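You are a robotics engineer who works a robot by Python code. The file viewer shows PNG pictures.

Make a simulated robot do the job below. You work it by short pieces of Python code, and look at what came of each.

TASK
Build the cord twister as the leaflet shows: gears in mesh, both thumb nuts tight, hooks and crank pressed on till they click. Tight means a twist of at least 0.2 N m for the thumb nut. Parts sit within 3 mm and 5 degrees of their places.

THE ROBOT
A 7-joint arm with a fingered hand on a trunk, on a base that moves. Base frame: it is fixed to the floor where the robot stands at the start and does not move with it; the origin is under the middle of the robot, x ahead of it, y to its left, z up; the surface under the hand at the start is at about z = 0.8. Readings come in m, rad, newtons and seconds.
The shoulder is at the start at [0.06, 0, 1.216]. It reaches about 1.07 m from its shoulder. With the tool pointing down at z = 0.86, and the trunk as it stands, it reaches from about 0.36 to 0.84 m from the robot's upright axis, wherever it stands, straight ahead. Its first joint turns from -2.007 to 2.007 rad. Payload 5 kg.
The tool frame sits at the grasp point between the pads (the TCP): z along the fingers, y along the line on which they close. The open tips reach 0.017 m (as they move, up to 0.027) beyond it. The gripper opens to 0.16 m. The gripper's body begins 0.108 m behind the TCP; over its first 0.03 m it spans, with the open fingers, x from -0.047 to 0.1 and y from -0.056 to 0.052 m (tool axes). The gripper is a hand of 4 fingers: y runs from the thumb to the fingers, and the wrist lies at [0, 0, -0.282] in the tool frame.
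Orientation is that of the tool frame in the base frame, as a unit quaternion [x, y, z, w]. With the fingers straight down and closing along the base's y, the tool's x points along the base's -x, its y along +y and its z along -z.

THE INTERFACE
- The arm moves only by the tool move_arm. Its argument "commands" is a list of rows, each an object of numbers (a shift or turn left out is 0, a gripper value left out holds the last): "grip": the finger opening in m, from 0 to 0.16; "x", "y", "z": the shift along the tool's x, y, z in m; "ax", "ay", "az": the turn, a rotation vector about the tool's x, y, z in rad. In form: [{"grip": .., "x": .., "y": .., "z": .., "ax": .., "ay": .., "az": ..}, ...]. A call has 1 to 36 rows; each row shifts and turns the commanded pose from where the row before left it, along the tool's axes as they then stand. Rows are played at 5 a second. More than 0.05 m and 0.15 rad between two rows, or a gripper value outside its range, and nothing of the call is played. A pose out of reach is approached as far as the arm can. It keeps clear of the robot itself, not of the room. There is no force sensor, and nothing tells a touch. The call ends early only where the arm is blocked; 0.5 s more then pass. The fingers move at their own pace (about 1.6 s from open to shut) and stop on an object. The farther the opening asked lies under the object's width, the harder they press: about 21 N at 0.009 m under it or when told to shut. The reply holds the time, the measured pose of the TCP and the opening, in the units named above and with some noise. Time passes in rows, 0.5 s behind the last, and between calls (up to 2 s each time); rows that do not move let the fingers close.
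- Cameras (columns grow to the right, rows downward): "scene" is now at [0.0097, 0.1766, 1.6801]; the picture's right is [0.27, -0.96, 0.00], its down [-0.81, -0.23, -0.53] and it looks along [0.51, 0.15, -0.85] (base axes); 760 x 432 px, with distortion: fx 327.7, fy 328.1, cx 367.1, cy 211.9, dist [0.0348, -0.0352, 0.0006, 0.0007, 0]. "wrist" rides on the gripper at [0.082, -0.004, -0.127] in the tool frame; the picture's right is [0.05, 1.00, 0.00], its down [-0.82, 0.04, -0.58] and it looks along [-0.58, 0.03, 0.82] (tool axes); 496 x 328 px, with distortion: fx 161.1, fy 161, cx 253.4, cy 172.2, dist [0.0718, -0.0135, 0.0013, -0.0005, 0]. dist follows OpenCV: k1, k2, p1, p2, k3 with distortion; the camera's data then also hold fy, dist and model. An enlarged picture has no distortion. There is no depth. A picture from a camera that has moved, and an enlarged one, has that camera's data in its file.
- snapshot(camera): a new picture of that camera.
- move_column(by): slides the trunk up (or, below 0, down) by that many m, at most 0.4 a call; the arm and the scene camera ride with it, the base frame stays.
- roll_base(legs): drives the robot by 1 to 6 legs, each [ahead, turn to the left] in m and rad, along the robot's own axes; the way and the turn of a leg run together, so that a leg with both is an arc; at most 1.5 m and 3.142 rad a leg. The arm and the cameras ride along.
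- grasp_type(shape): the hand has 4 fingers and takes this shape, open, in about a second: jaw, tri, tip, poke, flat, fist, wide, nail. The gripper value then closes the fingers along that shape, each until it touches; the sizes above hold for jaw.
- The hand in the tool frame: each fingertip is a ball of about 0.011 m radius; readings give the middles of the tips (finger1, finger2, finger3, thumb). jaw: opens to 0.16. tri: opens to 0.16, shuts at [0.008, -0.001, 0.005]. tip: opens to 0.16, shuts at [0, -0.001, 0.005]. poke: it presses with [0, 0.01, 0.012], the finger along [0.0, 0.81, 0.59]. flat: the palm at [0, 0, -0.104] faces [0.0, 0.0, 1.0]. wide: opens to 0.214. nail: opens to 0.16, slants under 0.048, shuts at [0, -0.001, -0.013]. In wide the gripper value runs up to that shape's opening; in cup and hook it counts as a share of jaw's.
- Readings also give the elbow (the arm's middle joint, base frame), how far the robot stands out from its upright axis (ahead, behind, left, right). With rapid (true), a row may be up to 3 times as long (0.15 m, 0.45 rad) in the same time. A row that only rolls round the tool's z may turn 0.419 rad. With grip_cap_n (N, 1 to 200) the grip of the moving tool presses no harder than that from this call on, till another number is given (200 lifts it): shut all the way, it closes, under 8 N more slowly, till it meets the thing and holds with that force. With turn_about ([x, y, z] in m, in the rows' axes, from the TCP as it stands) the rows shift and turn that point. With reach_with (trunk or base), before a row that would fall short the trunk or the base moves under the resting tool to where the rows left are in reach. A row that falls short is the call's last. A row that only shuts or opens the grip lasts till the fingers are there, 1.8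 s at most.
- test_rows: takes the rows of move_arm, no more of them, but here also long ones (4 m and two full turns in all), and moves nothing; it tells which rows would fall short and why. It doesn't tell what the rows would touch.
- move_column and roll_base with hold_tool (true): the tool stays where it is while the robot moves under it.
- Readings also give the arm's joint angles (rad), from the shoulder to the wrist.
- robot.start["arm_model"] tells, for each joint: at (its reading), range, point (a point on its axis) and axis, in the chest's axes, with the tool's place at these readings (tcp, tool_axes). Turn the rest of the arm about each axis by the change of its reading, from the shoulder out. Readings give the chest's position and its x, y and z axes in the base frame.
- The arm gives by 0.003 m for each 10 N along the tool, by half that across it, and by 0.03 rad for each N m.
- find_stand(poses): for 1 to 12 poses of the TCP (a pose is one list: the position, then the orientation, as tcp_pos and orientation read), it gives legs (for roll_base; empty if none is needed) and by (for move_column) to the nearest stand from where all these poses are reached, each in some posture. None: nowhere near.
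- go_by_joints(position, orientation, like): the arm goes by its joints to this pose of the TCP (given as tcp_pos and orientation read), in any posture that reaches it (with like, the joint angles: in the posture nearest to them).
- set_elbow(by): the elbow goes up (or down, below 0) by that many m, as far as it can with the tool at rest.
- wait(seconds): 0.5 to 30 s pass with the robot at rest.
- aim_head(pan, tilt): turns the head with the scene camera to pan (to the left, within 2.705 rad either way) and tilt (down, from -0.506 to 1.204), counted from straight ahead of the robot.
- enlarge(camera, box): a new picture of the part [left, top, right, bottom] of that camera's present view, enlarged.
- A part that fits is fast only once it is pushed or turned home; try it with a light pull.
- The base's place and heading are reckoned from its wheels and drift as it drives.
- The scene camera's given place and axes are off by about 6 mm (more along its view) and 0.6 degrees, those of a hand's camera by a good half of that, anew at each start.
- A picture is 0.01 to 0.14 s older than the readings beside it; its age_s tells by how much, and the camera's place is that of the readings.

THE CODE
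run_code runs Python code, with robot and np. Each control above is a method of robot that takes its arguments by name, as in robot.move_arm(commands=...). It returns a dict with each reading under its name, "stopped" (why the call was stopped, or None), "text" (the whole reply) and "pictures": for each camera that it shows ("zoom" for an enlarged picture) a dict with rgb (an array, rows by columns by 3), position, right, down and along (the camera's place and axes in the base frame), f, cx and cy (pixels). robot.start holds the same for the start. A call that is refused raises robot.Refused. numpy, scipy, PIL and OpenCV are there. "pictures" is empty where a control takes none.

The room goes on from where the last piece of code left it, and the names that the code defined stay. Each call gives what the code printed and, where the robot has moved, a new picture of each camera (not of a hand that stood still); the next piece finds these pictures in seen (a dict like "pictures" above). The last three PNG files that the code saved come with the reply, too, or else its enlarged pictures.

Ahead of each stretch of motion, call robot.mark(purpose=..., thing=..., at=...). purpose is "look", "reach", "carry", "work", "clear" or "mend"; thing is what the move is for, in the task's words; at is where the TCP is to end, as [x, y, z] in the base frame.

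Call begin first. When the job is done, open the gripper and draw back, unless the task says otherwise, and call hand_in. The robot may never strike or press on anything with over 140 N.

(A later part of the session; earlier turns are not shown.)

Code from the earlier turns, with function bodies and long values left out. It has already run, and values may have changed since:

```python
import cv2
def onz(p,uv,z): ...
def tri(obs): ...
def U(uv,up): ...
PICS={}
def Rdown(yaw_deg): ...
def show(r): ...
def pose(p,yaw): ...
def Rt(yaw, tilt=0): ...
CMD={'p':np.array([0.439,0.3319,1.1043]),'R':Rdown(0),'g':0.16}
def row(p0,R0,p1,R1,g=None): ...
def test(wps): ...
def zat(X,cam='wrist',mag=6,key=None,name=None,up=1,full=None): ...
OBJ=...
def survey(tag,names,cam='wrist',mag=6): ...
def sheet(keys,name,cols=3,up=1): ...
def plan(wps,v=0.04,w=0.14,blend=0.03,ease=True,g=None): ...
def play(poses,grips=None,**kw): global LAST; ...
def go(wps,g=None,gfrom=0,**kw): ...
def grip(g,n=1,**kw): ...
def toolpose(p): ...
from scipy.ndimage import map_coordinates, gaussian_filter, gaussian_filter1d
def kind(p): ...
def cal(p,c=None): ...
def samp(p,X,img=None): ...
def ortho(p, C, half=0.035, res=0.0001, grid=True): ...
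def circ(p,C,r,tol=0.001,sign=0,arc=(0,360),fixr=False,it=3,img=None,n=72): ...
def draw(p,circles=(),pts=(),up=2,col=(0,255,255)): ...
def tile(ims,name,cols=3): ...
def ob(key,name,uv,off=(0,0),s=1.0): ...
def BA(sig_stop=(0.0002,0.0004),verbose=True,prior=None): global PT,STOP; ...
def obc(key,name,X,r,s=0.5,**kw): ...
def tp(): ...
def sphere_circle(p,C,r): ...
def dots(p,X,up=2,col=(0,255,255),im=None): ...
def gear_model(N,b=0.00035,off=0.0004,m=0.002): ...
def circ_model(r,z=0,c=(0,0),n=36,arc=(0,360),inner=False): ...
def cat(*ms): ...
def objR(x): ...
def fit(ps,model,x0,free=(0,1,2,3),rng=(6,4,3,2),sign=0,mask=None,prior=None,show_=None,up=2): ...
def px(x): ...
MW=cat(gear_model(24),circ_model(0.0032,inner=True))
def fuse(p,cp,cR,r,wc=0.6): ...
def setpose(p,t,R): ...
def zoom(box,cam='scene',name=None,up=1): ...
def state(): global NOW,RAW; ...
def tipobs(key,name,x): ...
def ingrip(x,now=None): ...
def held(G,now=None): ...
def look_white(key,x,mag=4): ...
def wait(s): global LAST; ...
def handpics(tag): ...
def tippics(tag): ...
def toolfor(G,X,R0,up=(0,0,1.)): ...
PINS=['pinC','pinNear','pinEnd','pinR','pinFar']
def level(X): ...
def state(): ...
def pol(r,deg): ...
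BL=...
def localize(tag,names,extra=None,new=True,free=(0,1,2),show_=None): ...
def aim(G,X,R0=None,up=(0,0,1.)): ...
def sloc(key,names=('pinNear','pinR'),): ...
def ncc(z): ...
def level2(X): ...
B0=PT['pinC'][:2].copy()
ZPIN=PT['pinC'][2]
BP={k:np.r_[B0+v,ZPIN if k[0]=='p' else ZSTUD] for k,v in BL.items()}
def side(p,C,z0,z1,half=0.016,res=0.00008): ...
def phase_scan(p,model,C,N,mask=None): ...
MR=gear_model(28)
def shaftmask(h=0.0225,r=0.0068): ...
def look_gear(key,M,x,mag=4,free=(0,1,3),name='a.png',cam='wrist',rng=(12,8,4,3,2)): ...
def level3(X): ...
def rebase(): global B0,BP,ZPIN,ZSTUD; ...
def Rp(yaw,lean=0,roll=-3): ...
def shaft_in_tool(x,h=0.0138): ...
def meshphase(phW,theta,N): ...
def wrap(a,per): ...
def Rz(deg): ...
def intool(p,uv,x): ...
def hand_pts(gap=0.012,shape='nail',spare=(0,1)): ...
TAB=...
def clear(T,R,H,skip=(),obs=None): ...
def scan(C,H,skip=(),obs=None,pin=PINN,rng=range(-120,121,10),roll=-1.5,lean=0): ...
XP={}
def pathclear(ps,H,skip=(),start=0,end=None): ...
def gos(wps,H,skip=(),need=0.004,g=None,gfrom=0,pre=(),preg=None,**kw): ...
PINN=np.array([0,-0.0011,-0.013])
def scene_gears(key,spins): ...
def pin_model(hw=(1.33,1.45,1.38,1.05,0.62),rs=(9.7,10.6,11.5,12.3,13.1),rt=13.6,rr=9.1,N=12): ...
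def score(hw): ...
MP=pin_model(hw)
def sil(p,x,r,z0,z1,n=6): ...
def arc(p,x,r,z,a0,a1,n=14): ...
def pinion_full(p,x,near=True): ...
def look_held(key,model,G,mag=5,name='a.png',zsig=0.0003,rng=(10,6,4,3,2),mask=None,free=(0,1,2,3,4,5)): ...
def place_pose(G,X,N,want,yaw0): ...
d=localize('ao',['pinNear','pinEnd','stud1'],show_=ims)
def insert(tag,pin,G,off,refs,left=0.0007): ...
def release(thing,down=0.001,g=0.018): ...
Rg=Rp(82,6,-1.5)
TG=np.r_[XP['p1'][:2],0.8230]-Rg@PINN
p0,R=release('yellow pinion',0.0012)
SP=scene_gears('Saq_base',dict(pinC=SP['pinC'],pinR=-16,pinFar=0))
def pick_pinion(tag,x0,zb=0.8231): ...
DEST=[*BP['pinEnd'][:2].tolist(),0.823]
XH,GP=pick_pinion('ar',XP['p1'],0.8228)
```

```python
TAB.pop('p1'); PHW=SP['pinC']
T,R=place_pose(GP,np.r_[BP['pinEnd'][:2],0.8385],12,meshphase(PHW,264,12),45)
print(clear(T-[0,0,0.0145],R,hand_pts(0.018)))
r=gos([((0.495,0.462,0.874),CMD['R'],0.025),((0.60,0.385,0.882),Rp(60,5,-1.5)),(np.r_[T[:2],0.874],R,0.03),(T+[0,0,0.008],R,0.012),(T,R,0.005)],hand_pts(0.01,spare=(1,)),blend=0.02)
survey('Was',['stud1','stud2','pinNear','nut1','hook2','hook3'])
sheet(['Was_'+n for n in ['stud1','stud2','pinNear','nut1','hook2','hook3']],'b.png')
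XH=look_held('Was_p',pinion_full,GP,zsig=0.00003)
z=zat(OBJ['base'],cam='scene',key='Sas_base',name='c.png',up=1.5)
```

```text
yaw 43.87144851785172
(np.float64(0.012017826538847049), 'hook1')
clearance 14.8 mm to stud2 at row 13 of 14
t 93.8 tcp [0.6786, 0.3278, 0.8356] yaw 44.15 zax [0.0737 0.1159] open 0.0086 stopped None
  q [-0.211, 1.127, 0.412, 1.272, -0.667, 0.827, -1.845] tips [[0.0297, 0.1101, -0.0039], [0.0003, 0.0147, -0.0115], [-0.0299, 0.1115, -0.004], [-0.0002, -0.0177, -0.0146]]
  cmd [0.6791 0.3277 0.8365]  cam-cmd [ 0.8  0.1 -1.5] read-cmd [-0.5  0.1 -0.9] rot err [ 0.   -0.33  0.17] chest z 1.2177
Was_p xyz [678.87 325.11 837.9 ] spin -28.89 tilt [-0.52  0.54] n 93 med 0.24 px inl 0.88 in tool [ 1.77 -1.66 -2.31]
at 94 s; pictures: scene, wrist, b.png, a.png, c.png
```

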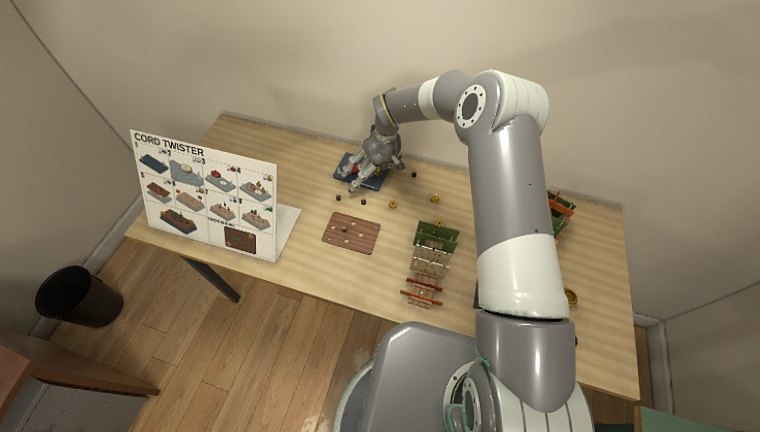

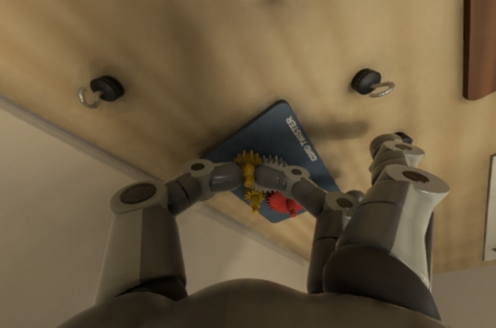

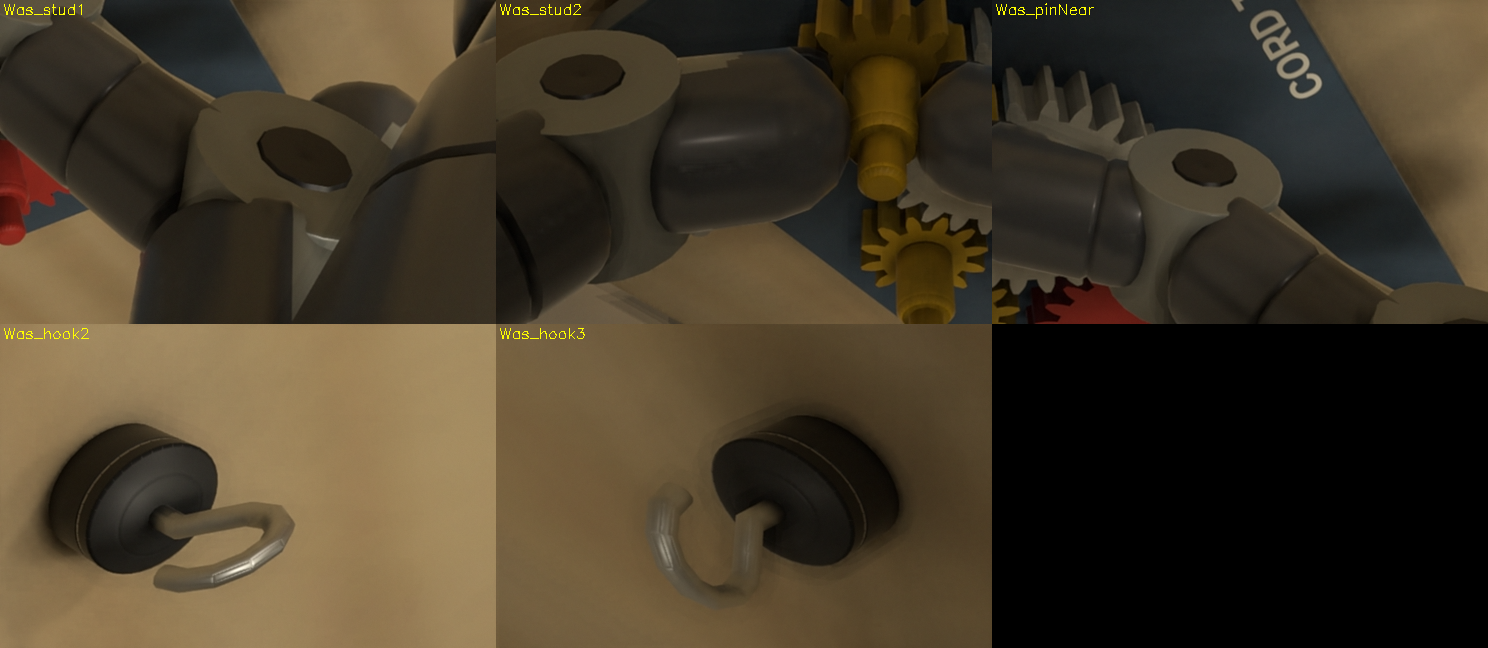

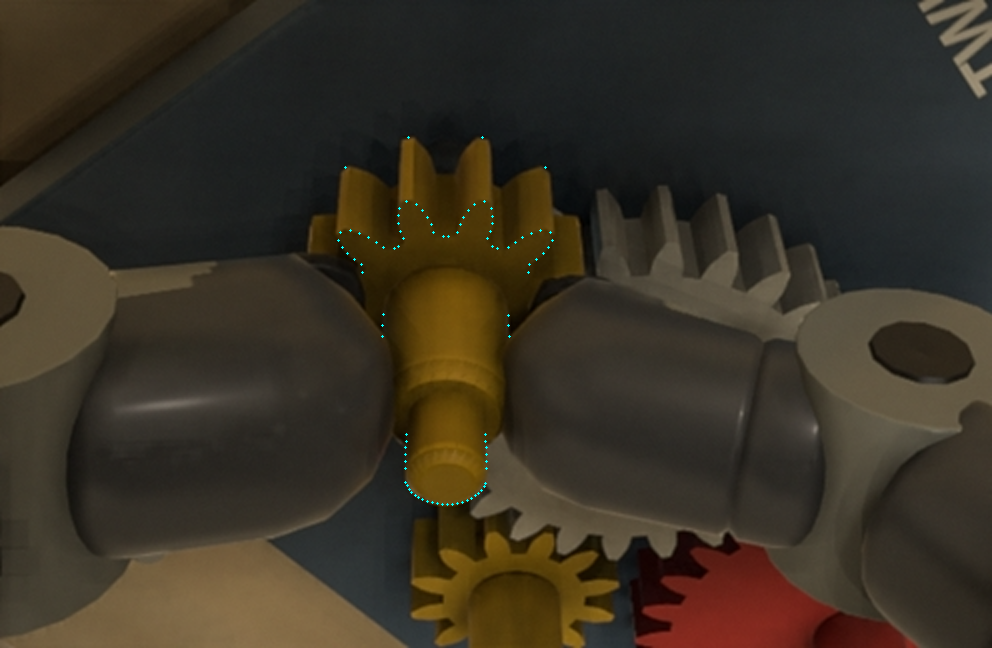

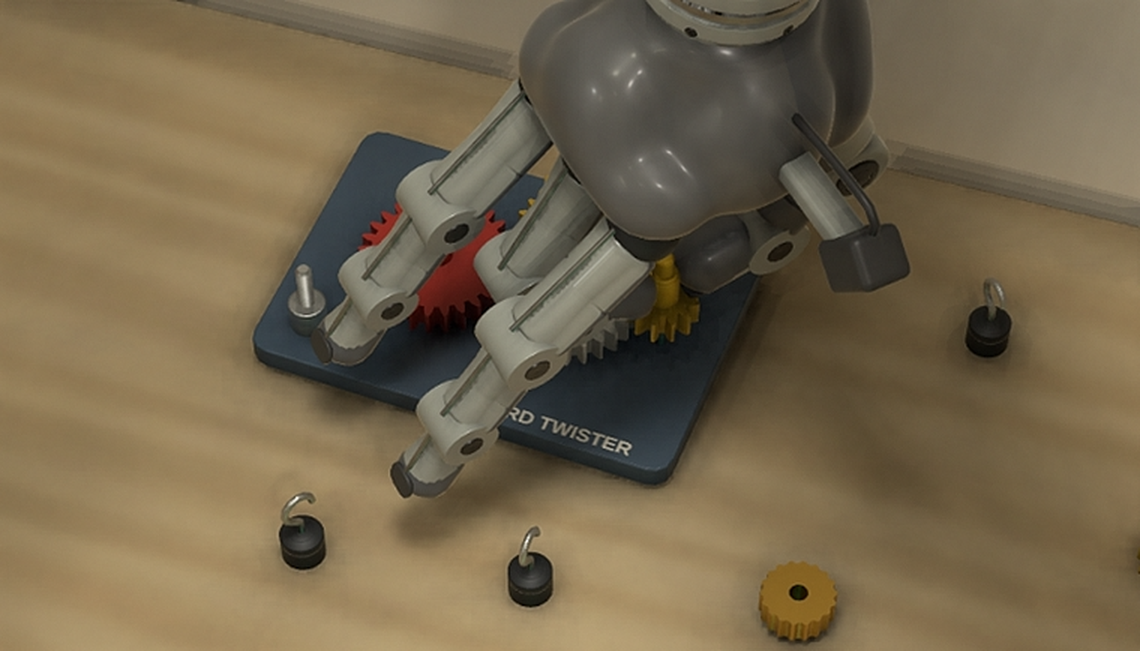

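```python
ZB=0.8137
def text_model():
    out=[]
    for k,ns in (('Wb_base',['pinNear','pinEnd','pinR']),('Sb_base',PINS)):
        p=cal(PICS[k]); x,i=fit(p,cat(*[circ_model(0.003,c=BL[n],n=24) for n in ns]),np.r_[B0,ZPIN,0],free=(0,1),rng=(4,3,2)); d=x[:3]-np.r_[B0,ZPIN]
        C=np.array([0.630,0.353,ZB]); im=ortho(p,C+d,0.036,0.0001,False).astype(float).mean(2); out.append(im); print(k,d*1000,i)
    im=gaussian_filter(out[0],1.5); n=360
    yy,xx=np.mgrid[-n:n+1,-n:n+1]; X=C[0]-yy*1e-4; Y=C[1]-xx*1e-4; v=(X-B0[0])*np.cos(np.radians(-6))+(Y-B0[1])*np.sin(np.radians(-6))
    m=(v>-0.0555)&(v<-0.045); thr=(np.percentile(im[m],10)+np.percentile(im[m],97))/2
    cs,_=cv2.findContours(((im>thr)&m).astype(np.uint8),cv2.RETR_LIST,cv2.CHAIN_APPROX_NONE); P=[];T=[]
    for c in cs:
        c=c[:,0].astype(float)
        if len(c)<60: continue
        c=gaussian_filter1d(c,3,axis=0,mode='wrap'); t=np.roll(c,-3,0)-np.roll(c,3,0)
        for a,b in zip(c[::12],t[::12]): P.append([C[0]-(a[1]-n)*1e-4-B0[0],C[1]-(a[0]-n)*1e-4-B0[1],ZB-ZPIN]); T.append(np.array([-b[1],-b[0],0])/np.linalg.norm(b))
    return np.array(P),np.array(T)
MT=text_model(); print(len(MT[0]))
for k,ns in (('Wao_pinNear',None),('Wq_pinNear',None),('Wp_pinNear',None)):
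    p=cal(PICS[k]); x,i=fit(p,MT,np.r_[B0,ZPIN,0],free=(0,1),rng=(9,6,3,2)); y,_=fit(p,circ_model(0.003,c=BL['pinNear'],n=24),x,free=(0,1),rng=(3,2)); print(k,(x-y)[:2]*1000,i)
def loc2(tag,refs,text=True,gears={},show_=None,zs=0.001):
    full=robot.snapshot(camera='wrist')['pictures']['wrist']; ps=[];ms={}
    for n in refs:
        X=BP[n]; z=zat(X,key='W%s_%s'%(tag,n),full=full)
        if z is not None: p=cal(z); ps.append(p); ms[id(p)]=circ_model(0.003 if n[0]=='p' else 0.002,z=X[2]-ZPIN,c=X[:2]-B0,n=24)
    if text:
        for j,X in enumerate(([0.632,0.366,ZB],[0.629,0.338,ZB])):
            z=zat(X,key='W%s_text%d'%(tag,j),full=full)
            if z is not None: p=cal(z); ps.append(p); ms[id(p)]=MT
    for n,s in gears.items():
        X=np.r_[BP[n][:2],0.8238]; z=zat(X,key='W%s_%s'%(tag,n),full=full); M={'pinC':MW,'pinR':MR}.get(n,MP)
        p=cal(z); ps.append(p); ms[id(p)]=(M[0]@Rz(s).T+X-np.r_[B0,ZPIN],M[1]@Rz(s).T)
    x,i=fit(ps,lambda p,x:ms[id(p)],np.r_[B0,ZPIN,0],free=(0,1,2),rng=(9,6,4,3,2),prior=lambda x:[(x[2]-ZPIN)/zs],show_=show_,up=1)
    d=x[:3]-np.r_[B0,ZPIN]; print('base seen shifted by mm',d*1000,i); return d
ims=[]; d=loc2('as',[],gears=dict(pinFar=SP['pinFar']),show_=ims); tile(ims,'a.png'); print('gear off the pin',(XH[:3]-d-BP['pinEnd'])*1000)
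d1=loc2('as',[],zs=0.0001); print('gear off the pin',(XH[:3]-d1-BP['pinEnd'])*1000)
p=cal(PICS['Sas_base']); x,i=fit(p,MT,np.r_[B0,ZPIN,0],free=(0,1),rng=(3,2)); ds=x[:3]-np.r_[B0,ZPIN]; y,i=fit(p,pinion_full,XH-np.r_[d-ds,0,0,0],free=(0,1),rng=(3,2)); print('scene',ds*1000,(y[:3]-ds-BP['pinEnd'])*1000,i)
```

```text
Wb_base [0.0372 0.0659 0.    ] n 69 med 0.48 px inl 0.75
Sb_base [-0.035   0.1351  0.    ] n 120 med 0.50 px inl 0.72
223
Wao_pinNear [-0.1176 -0.0812] n 62 med 0.49 px inl 0.63
Wq_pinNear [-0.0067 -0.0728] n 73 med 0.49 px inl 0.63
Wp_pinNear [-0.0214 -0.0155] n 101 med 0.37 px inl 0.78
base seen shifted by mm [ 0.398   0.8751 -1.0611] n 521 med 0.52 px inl 0.69
gear off the pin [-0.3405 -0.8296 17.6012]
base seen shifted by mm [ 0.3246  0.5588 -0.5893] n 381 med 0.43 px inl 0.75
gear off the pin [-0.2671 -0.5134 17.1294]
scene [0.5396 0.2783 0.    ] [-1.44   -0.7648 17.6012] n 81 med 0.65 px inl 0.59
at 94 s; pictures: a.png
```

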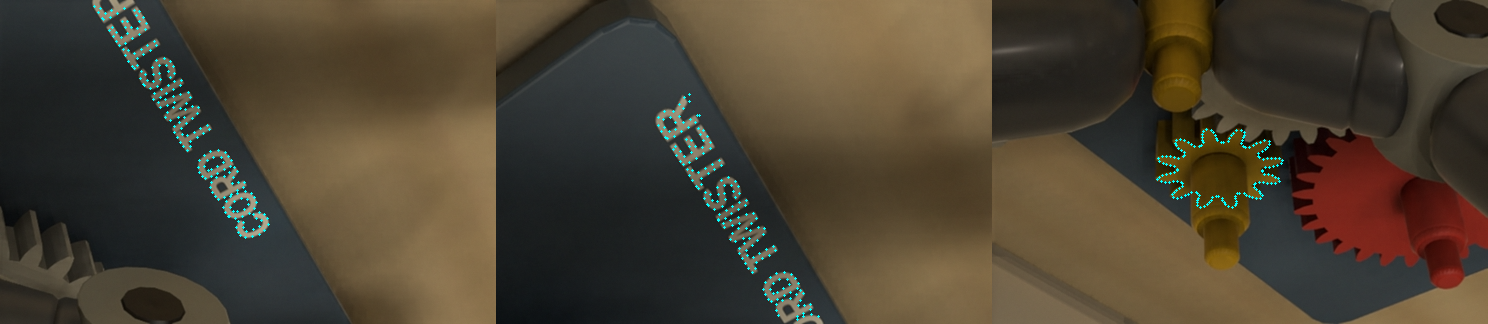

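```python
def insert(tag,pin,G,off,refs,left=0.0003,**kw):
    p0=CMD['p']-np.r_[off[:2],0]; R=CMD['R']; D=off[2]-0.0024-left
    r=play([(p0-[0,0,dz*D],R) for dz in (0.15,0.3,0.42,0.54,0.69,0.85,1)])
    d=loc2(tag,refs,**kw)
    x=look_held('W%s_held'%tag,pinion_full,G,zsig=0.00003); o=x[:3]-d-BP[pin]; print('gear off the pin',o*1000)
    z=zat(OBJ['base'],cam='scene',key='S%s_base'%tag,name='c.png',up=1.5)
    return x,o
XH,o=insert('at','pinEnd',GP,np.array([-0.4,-0.5,16.6])/1000,[],gears=dict(pinFar=SP['pinFar']))
```

```text
t 95.6 tcp [0.6792, 0.3283, 0.8212] yaw 44.15 zax [0.0737 0.1159] open 0.0088 stopped None
  q [-0.218, 1.155, 0.407, 1.257, -0.67, 0.812, -1.838] tips [[0.0297, 0.1101, -0.0039], [0.0003, 0.0147, -0.0115], [-0.0299, 0.1115, -0.004], [-0.0002, -0.0177, -0.0146]]
  cmd [0.6795 0.3282 0.8226]  cam-cmd [-1.6 -1.  -2.2] read-cmd [-0.3  0.1 -1.4] rot err [ 0.   -0.32  0.12] chest z 1.2177
base seen shifted by mm [-0.1003  0.206  -0.6817] n 503 med 0.55 px inl 0.66
Wat_held xyz [678.34 324.94 823.7 ] spin -28.54 tilt [-1.73  2.18] n 86 med 0.30 px inl 0.83 in tool [ 2.32 -1.66 -2.38]
gear off the pin [-0.3729 -0.3349  3.0209]
at 96 s; pictures: scene, wrist, a.png, c.png
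```

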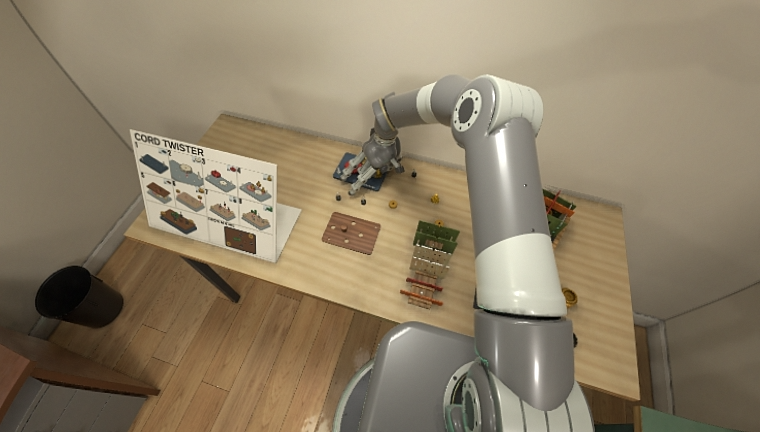

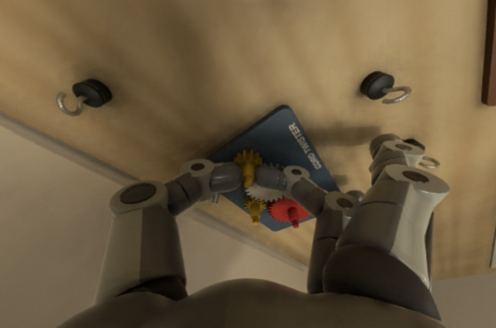

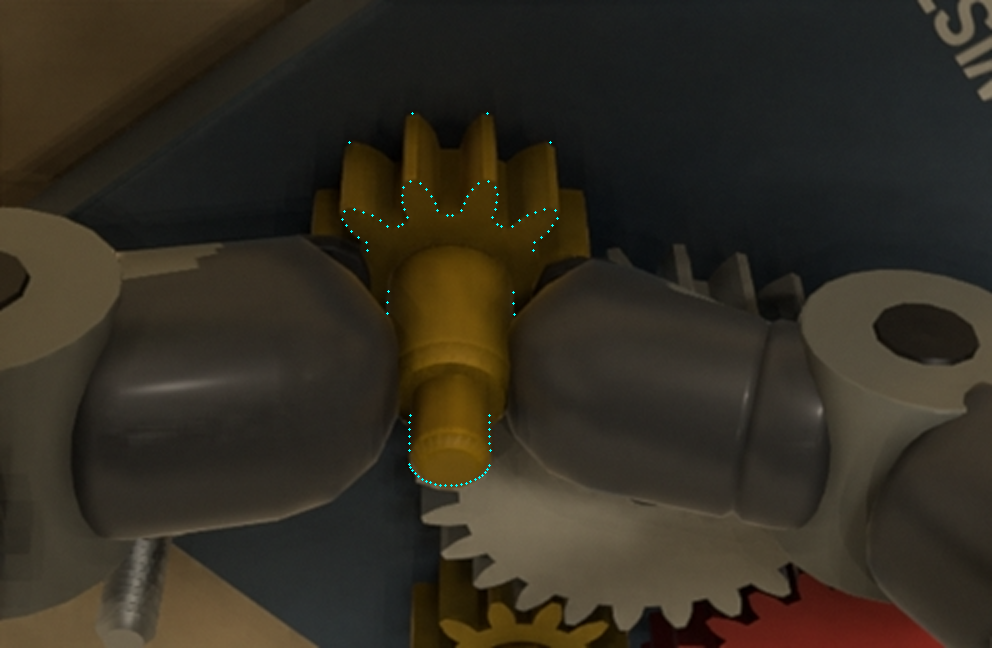

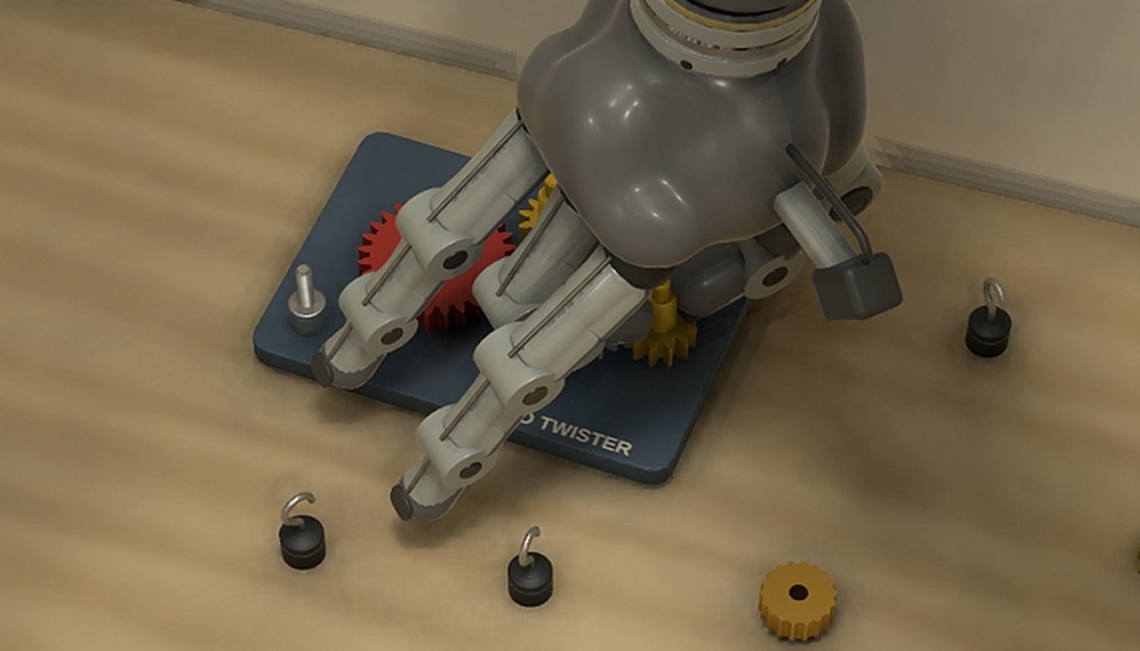

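```python
Rg=Rp(-9,0,-1.5); TG=np.r_[XP['p2'][:2],0.8229]-Rg@PINN
p0,R=release('yellow pinion',0.0)
robot.mark(purpose='reach',thing='yellow pinion',at=TG.tolist())
r=gos([(p0+[-0.001,-0.001,0.056],R,0.016),((0.645,0.16,0.878),Rg),(TG+[0,0,0.04],Rg,0.02),(TG+[0,0,0.032],Rg,0.02)],hand_pts(0.018,spare=(0,)),blend=0.025)
TAB['pinEnd']=(*BP['pinEnd'][:2],.006,.846)
XP['p2']=look_gear('Wau_p2',MP,XP['p2'],mag=5)
OBJ.update(nut2=PT['nut2']-[0,0,0.005],hub=(0.5335,-0.036,0.81),cknob=(0.5585,-0.028,0.82))
survey('Wau',['nut2','hub','cknob','hook3','nut1']); sheet(['Wau_'+n for n in ['nut2','hub','cknob','hook3','nut1']],'b.png')
z=zat(OBJ['base'],cam='scene',key='Sau_base',name='c.png',up=1.5)
SP=scene_gears('Sau_base',dict(SP,pinEnd=1))
```

```text
t 97.3 tcp [0.679, 0.3286, 0.822] yaw 44.15 zax [0.0737 0.1159] open 0.0193 stopped None
  q [-0.216, 1.154, 0.407, 1.258, -0.668, 0.812, -1.84] tips [[0.0295, 0.1212, -0.0114], [-0.0006, 0.0202, -0.0119], [-0.0302, 0.1231, -0.0128], [-0.0001, -0.0217, -0.0143]]
  cmd [0.6795 0.3282 0.8236]  cam-cmd [ 0.2  0.1 -1.1] read-cmd [-0.5  0.4 -1.6] rot err [ 0.05 -0.33  0.09] chest z 1.2177
clearance 10.0 mm to p2 at row 13 of 14
t 100.6 tcp [0.6353, 0.1259, 0.842] yaw -8.95 zax [0.0065 0.0316] open 0.0193 stopped None
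  q [-0.054, 0.918, 0.197, 1.628, -0.405, 0.7, -1.237] tips [[0.0309, 0.1247, -0.0144], [-0.0006, 0.0202, -0.0119], [-0.0302, 0.1231, -0.0128], [-0.0001, -0.0217, -0.0143]]
  cmd [0.6367 0.1259 0.8419]  cam-cmd [-1.3 -0.3 -0.4] read-cmd [-1.4 -0.   0.1] rot err [ 0.41 -0.22  0.13] chest z 1.2168
Wau_p2 xyz [636.38 124.2  811.3 ] spin -1.93 tilt [0. 0.] n 118 med 0.28 px inl 0.97 in tool [-0.56 -2.46 30.5 ]
pinC off [0.68 0.23] spin -1.85 tilt [ 0.1 -0.1] n 300 med 0.18 px inl 0.99
pinR off [0.46 0.55] spin -16.09 tilt [ 0.1 -0. ] n 305 med 0.15 px inl 0.97
pinFar off [0.5 0.2] spin -0.88 tilt [ 0.3 -0.4] n 122 med 0.11 px inl 0.90
pinEnd off [0.51 0.54] spin 1.84 tilt [ 0.2 -0.3] n 120 med 0.11 px inl 0.93
at 101 s; pictures: scene, wrist, a.png, b.png, c.png
```

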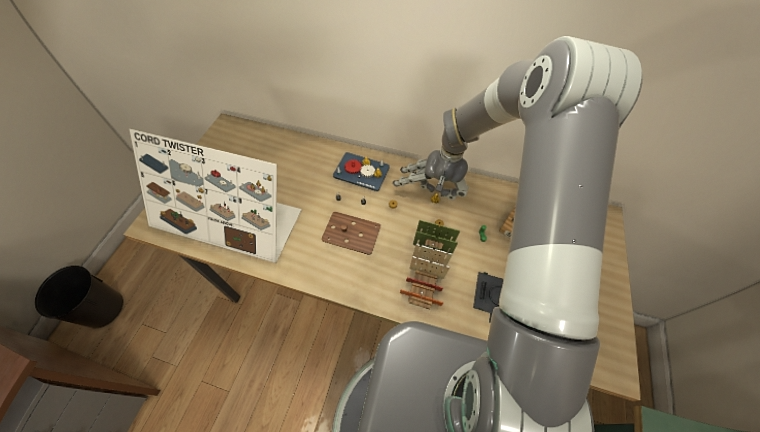

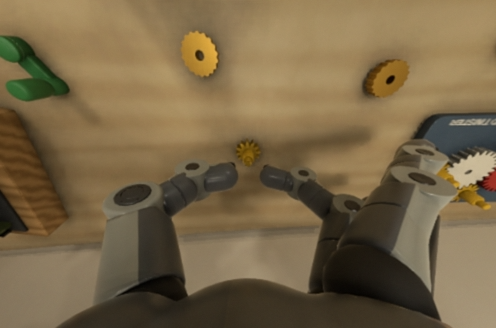

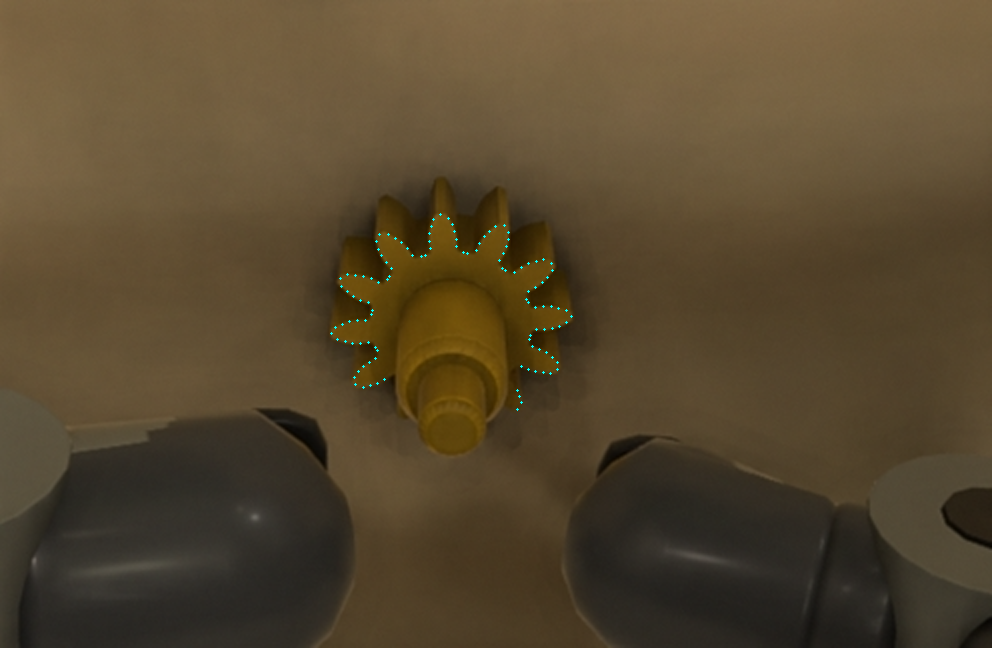

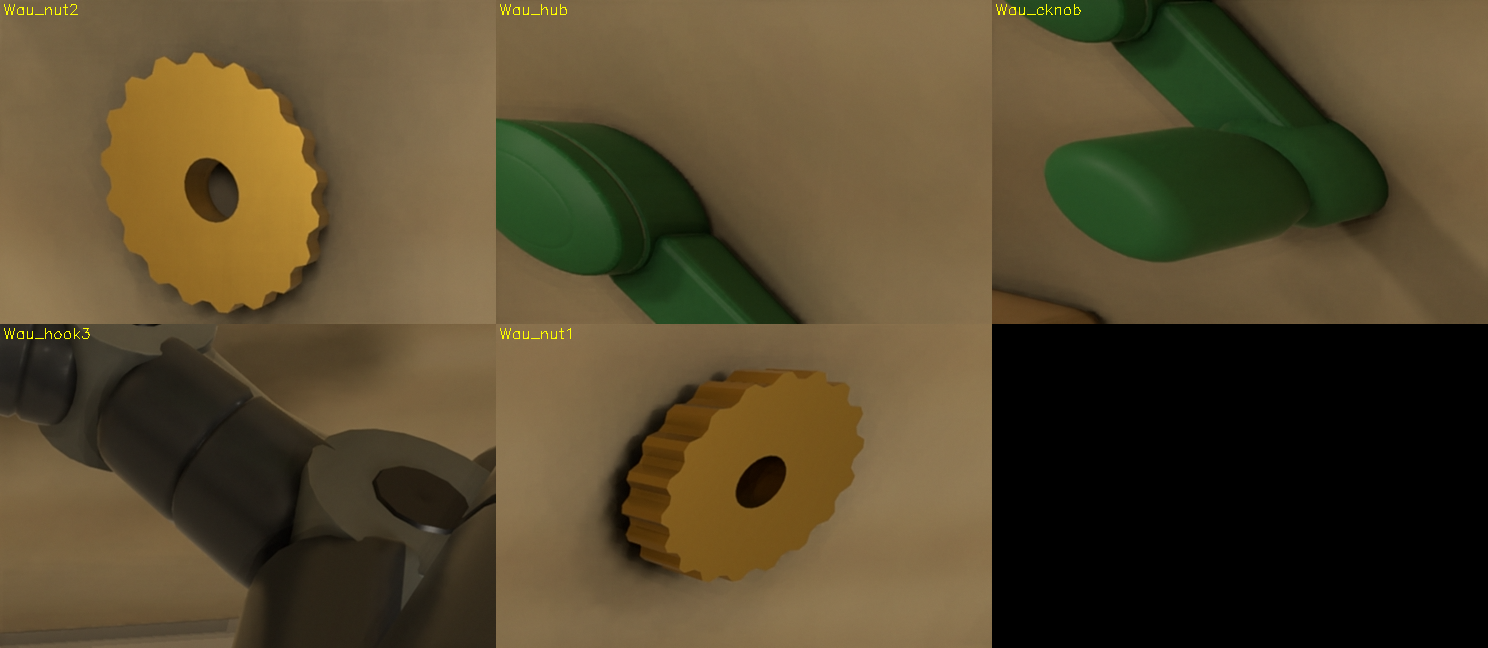

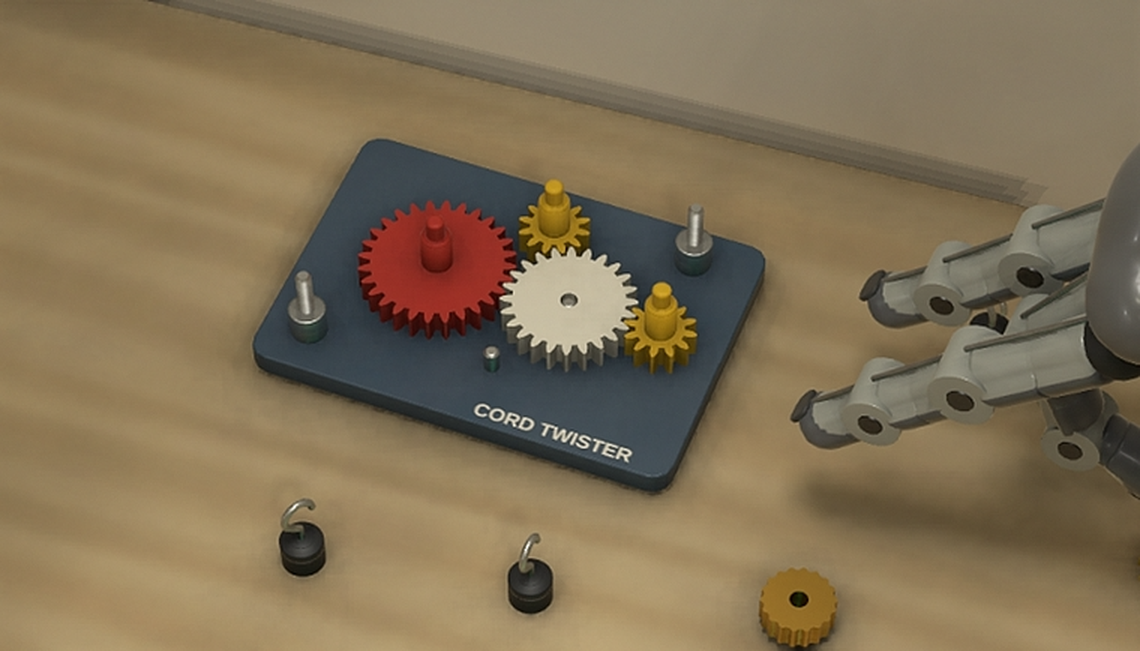

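```python
DEST=[*BP['pinNear'][:2].tolist(),0.823]
XH,GP=pick_pinion('av',XP['p2'],0.8226)
if GP is not None and abs(np.degrees(XH[4:])).max()<5 and XH[2]>0.82:
    TAB.pop('p2'); PHW=SP['pinC']
    T,R=place_pose(GP,np.r_[BP['pinNear'][:2],0.8385],12,meshphase(PHW,144,12),-7)
    print(clear(T-[0,0,0.0145],R,hand_pts(0.018)))
```

```text
t 102.1 tcp [0.6371, 0.1244, 0.8079] yaw -8.94 zax [0.0085 0.0314] open 0.0193 stopped None
  q [-0.061, 0.983, 0.187, 1.606, -0.405, 0.651, -1.216] tips [[0.0309, 0.1247, -0.0144], [-0.0006, 0.0202, -0.0119], [-0.0302, 0.1231, -0.0128], [-0.0001, -0.0217, -0.0143]]
  cmd [0.6373 0.1257 0.8096]  cam-cmd [-0.6  0.1 -0.1] read-cmd [-0.2 -1.3 -1.7] rot err [ 0.27 -0.17  0.18] chest z 1.2167
Wav1_p xyz [636.99 124.21 811.3 ] spin -1.89 tilt [0. 0.] n 100 med 0.29 px inl 0.92 in tool [-0.09 -1.14 -2.16]
shaft at ball height in tool [ -0.11  -0.79 -14.16]
t 103.6 tcp [0.6373, 0.1243, 0.808] yaw -8.94 zax [0.0085 0.0314] open 0.0082 stopped None
  q [-0.061, 0.983, 0.187, 1.604, -0.405, 0.653, -1.216] tips [[0.0298, 0.1126, -0.0048], [-0.0005, 0.014, -0.0109], [-0.0298, 0.1167, -0.0081], [0.0005, -0.0182, -0.015]]
  cmd [0.6373 0.1257 0.8096]  cam-cmd [-0.5  0.1 -0. ] read-cmd [ 0.  -1.4 -1.6] rot err [ 0.27 -0.17  0.18] chest z 1.2168
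Wav2_p xyz [636.73 123.25 811.3 ] spin -2.93 tilt [0. 0.] n 71 med 0.35 px inl 0.82 in tool [ 0.1  -2.1  -2.14]
shaft at ball height in tool [  0.08  -1.75 -14.13]
t 104.4 tcp [0.6361, 0.1247, 0.822] yaw -8.94 zax [0.0085 0.0314] open 0.008 stopped None
  q [-0.058, 0.956, 0.192, 1.616, -0.407, 0.672, -1.225] tips [[0.0302, 0.1111, -0.0033], [-0.0005, 0.014, -0.0109], [-0.0297, 0.1124, -0.0052], [0.0005, -0.0182, -0.015]]
  cmd [0.6373 0.1257 0.8236]  cam-cmd [-1.   0.1 -1.8] read-cmd [-1.2 -1.  -1.6] rot err [ 0.2  -0.23  0.18] chest z 1.2167
Wav3_p xyz [636.11 123.15 824.85] spin -2.80 tilt [-2.37  1.78] n 94 med 0.30 px inl 0.83 in tool [ 0.27 -2.34 -2.15]
yaw -5.380280460376966
(np.float64(0.010241312800350469), 'stud1')
at 104 s; pictures: scene, wrist, b.png, a.png
```

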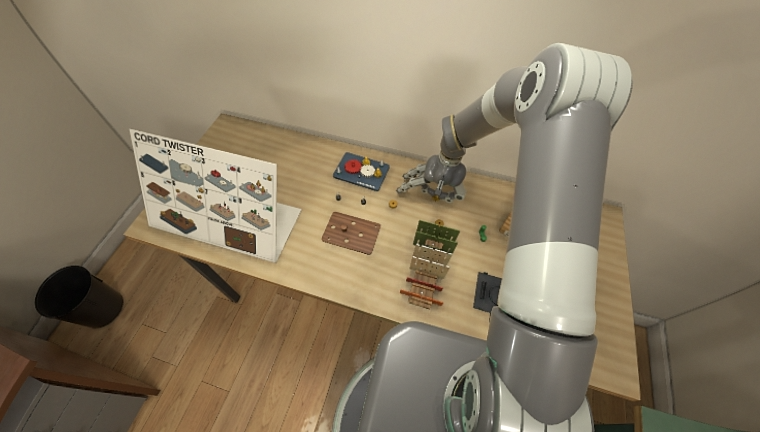

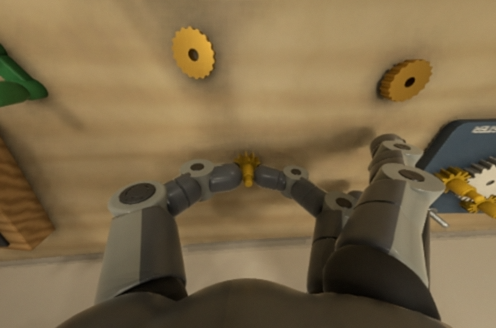

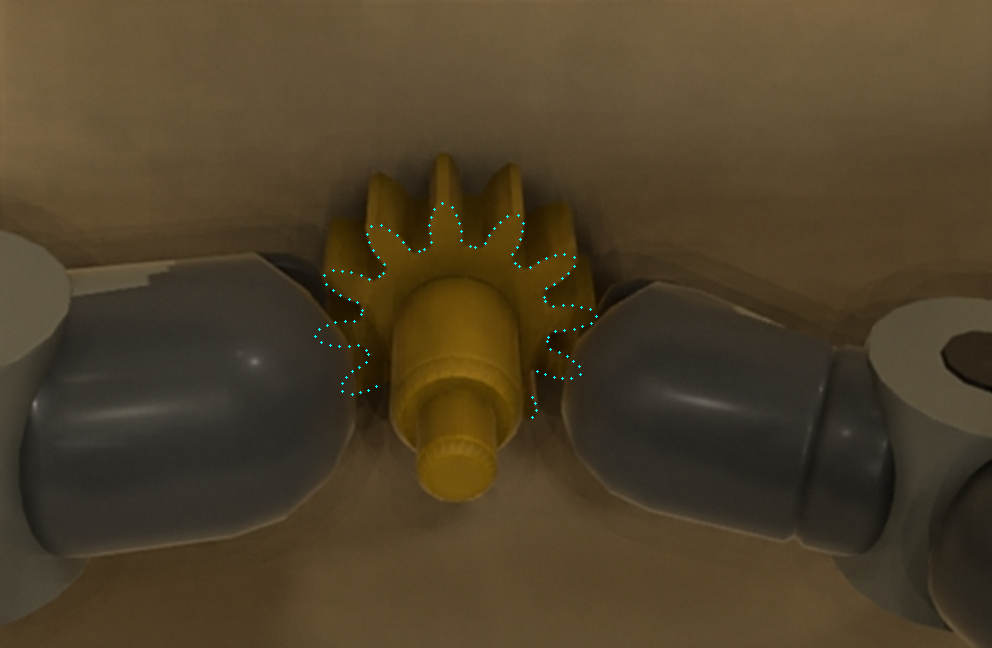

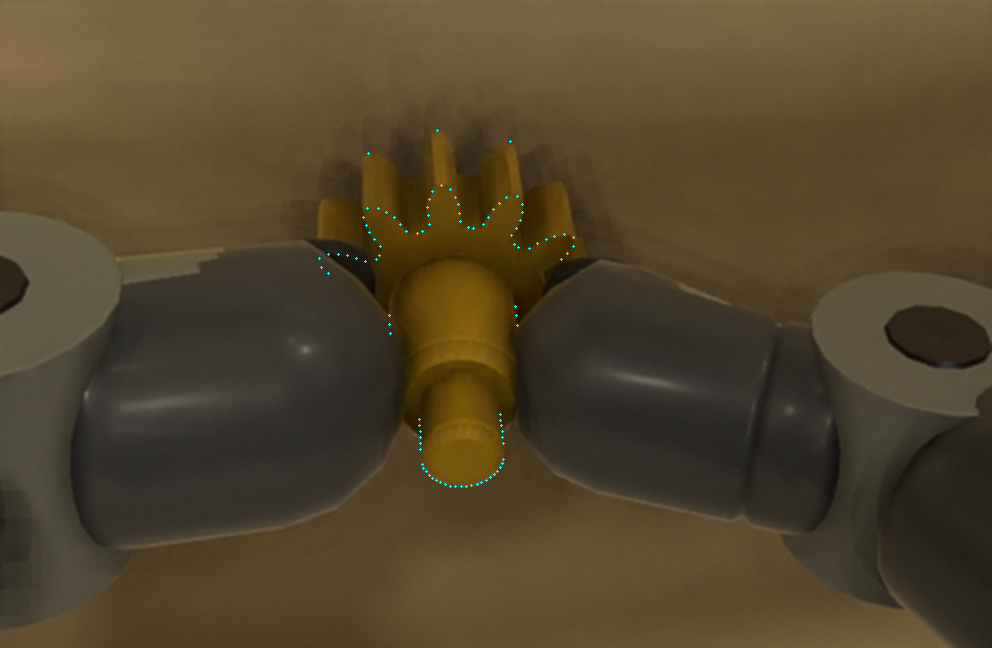

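```python
r=gos([(CMD['p']+[0.002,0.004,0.052],CMD['R'],0.025),(np.r_[T[:2],0.876],R,0.035),(T+[0,0,0.008],R,0.012),(T,R,0.005)],hand_pts(0.01,spare=(1,)),blend=0.02)
ims=[]; d=loc2('aw',['stud1','stud2'],gears=dict(pinEnd=SP['pinEnd'],pinFar=SP['pinFar']),show_=ims); tile(ims,'b.png')
XH=look_held('Waw_p',pinion_full,GP,zsig=0.00003); print('gear off the pin',(XH[:3]-d-BP['pinNear'])*1000)
z=zat(OBJ['base'],cam='scene',key='Saw_base',name='c.png',up=1.5)
p=cal(PICS['Saw_base']); x,i=fit(p,MT,np.r_[B0,ZPIN,0],free=(0,1),rng=(3,2)); ds=x[:3]-np.r_[B0,ZPIN]; y,i=fit(p,pinion_full,XH-np.r_[d-ds,0,0,0],free=(0,1),rng=(3,2)); print('scene',ds*1000,(y[:3]-ds-BP['pinNear'])*1000,i)
```

```text
clearance 16.1 mm to pinEnd at row 14 of 15
t 107.8 tcp [0.6539, 0.3851, 0.8347] yaw -5.22 zax [0.0315 0.0766] open 0.0081 stopped None
  q [-0.433, 1.14, 0.223, 1.164, -0.457, 0.923, -1.058] tips [[0.0302, 0.1111, -0.0033], [0.0002, 0.0133, -0.0122], [-0.0297, 0.1124, -0.0052], [0.0001, -0.018, -0.014]]
  cmd [0.6537 0.3851 0.8365]  cam-cmd [-1.2 -0.6  0. ] read-cmd [ 0.2 -0.  -1.8] rot err [ 0.18 -0.02  0.12] chest z 1.2167
base seen shifted by mm [-0.085  -0.3441 -0.7839] n 603 med 0.47 px inl 0.72
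Waw_p xyz [653.12 382.76 838.04] spin 0.58 tilt [ 2.29 -0.98] n 94 med 0.32 px inl 0.83 in tool [ 0.1  -2.06 -2.13]
gear off the pin [ 0.0403  0.4385 17.4679]
scene [0.8797 0.2482 0.    ] [ 0.0946  0.0771 17.4679] n 86 med 0.31 px inl 0.78
at 108 s; pictures: scene, wrist, b.png, a.png, c.png
```

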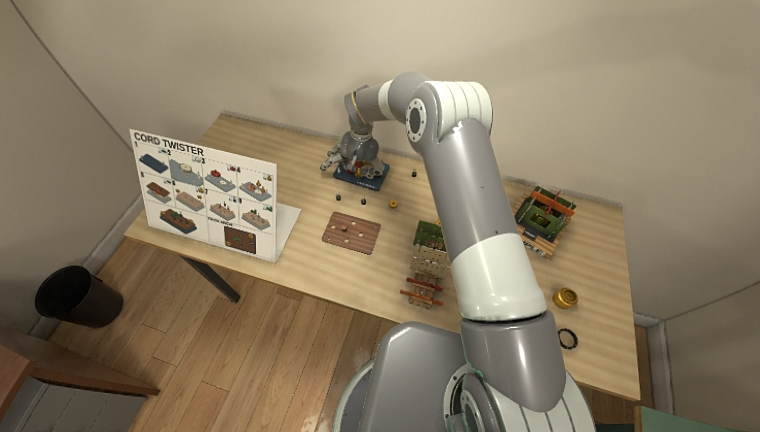

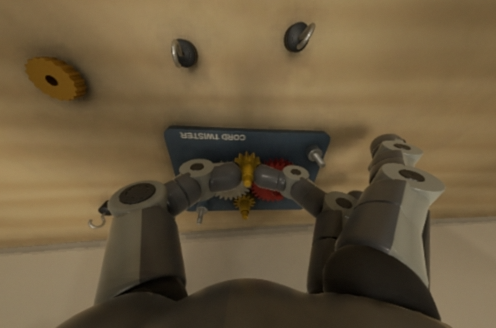

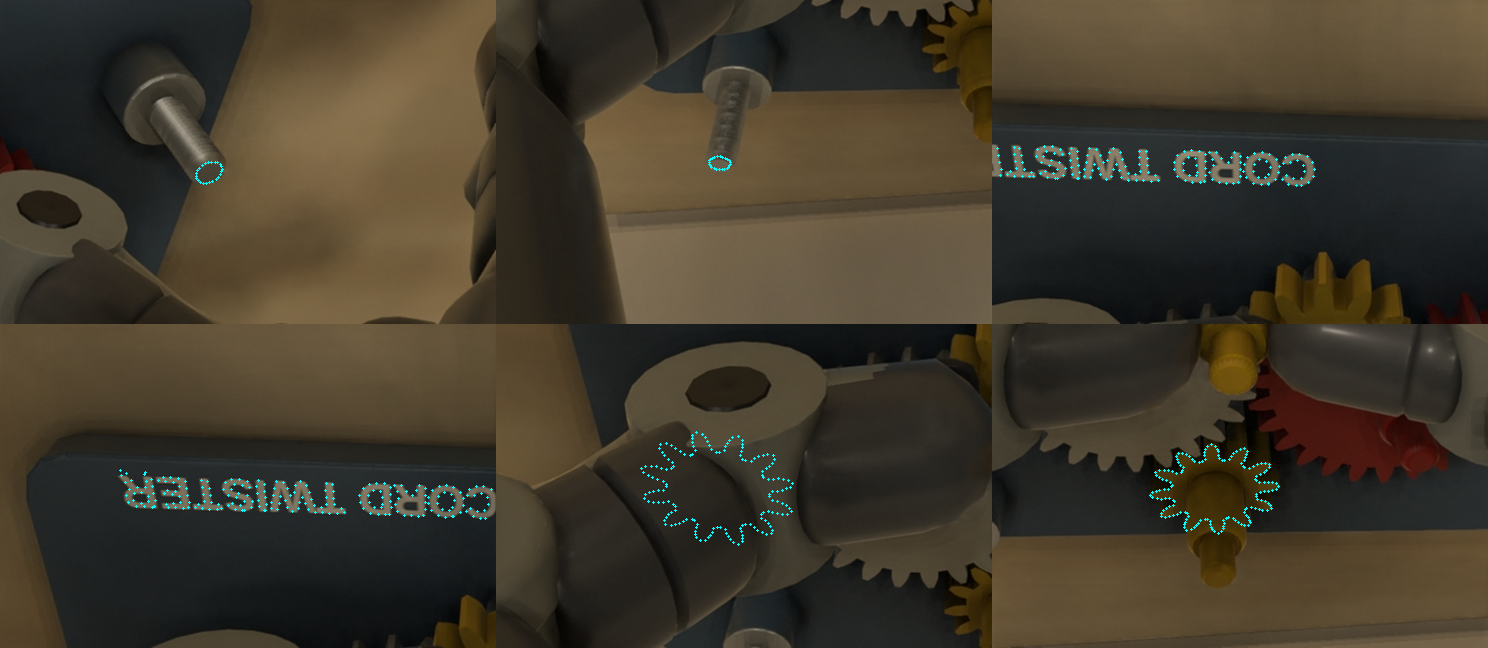

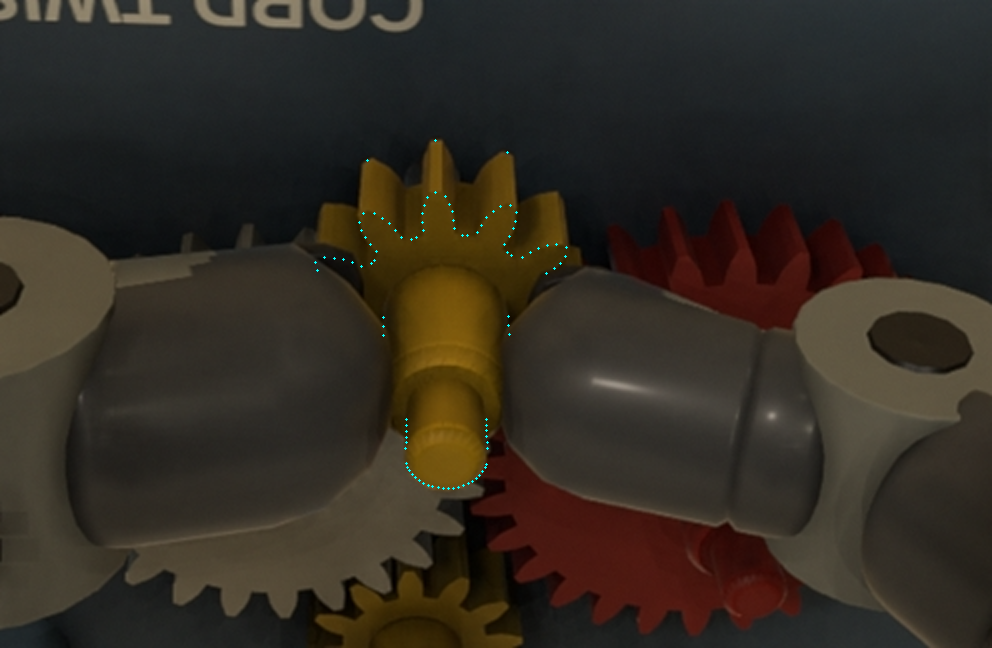

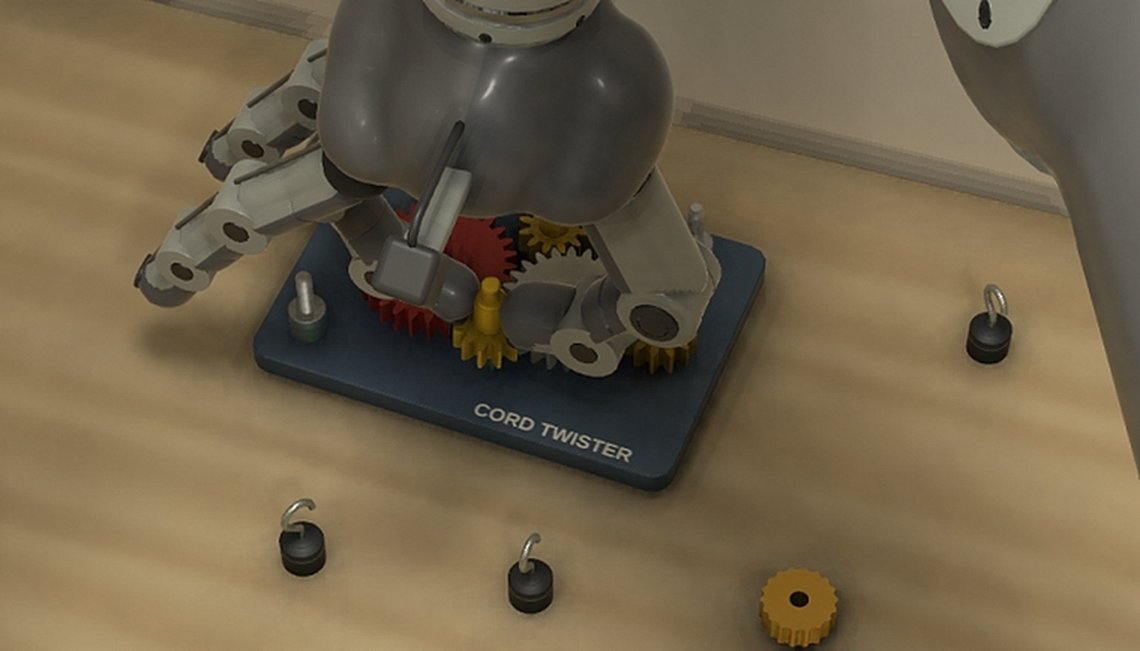

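```python
GP=ingrip(XH)
T,R=aim(GP,XH[:3]-[0.0001,0.00025,0])
CM=CMD['p'].copy(); D=0.0172-0.0024-0.0005
r=play([(T-[0,0,dz*D],R) for dz in (0.1,0.27,0.42,0.54,0.69,0.85,1)])
d=loc2('ax',['stud1','stud2'],gears=dict(pinFar=SP['pinFar']))
XH=look_held('Wax_p',pinion_full,GP,zsig=0.00003); print('gear off the pin',(XH[:3]-d-BP['pinNear'])*1000)
z=zat(OBJ['base'],cam='scene',key='Sax_base',name='c.png',up=1.5)
```

```text
t 109.6 tcp [0.6528, 0.3849, 0.8201] yaw -5.37 zax [0.0157 0.0353] open 0.0082 stopped None
  q [-0.461, 1.189, 0.199, 1.098, -0.48, 0.984, -1.065] tips [[0.0302, 0.1111, -0.0033], [0.0002, 0.0133, -0.0122], [-0.0297, 0.1124, -0.0052], [0.0001, -0.018, -0.014]]
  cmd [0.6536 0.3848 0.8221]  cam-cmd [-0.4 -0.  -0.9] read-cmd [-0.8  0.1 -2. ] rot err [ 0.17 -0.    0.08] chest z 1.2168
base seen shifted by mm [ 0.0105 -0.0699 -0.6501] n 538 med 0.46 px inl 0.72
Wax_p xyz [652.91 382.63 823.46] spin 0.41 tilt [-0.09  0.86] n 89 med 0.27 px inl 0.84 in tool [ 0.15 -2.14 -2.13]
gear off the pin [-0.2699  0.0335  2.7484]
at 110 s; pictures: scene, wrist, a.png, c.png
```

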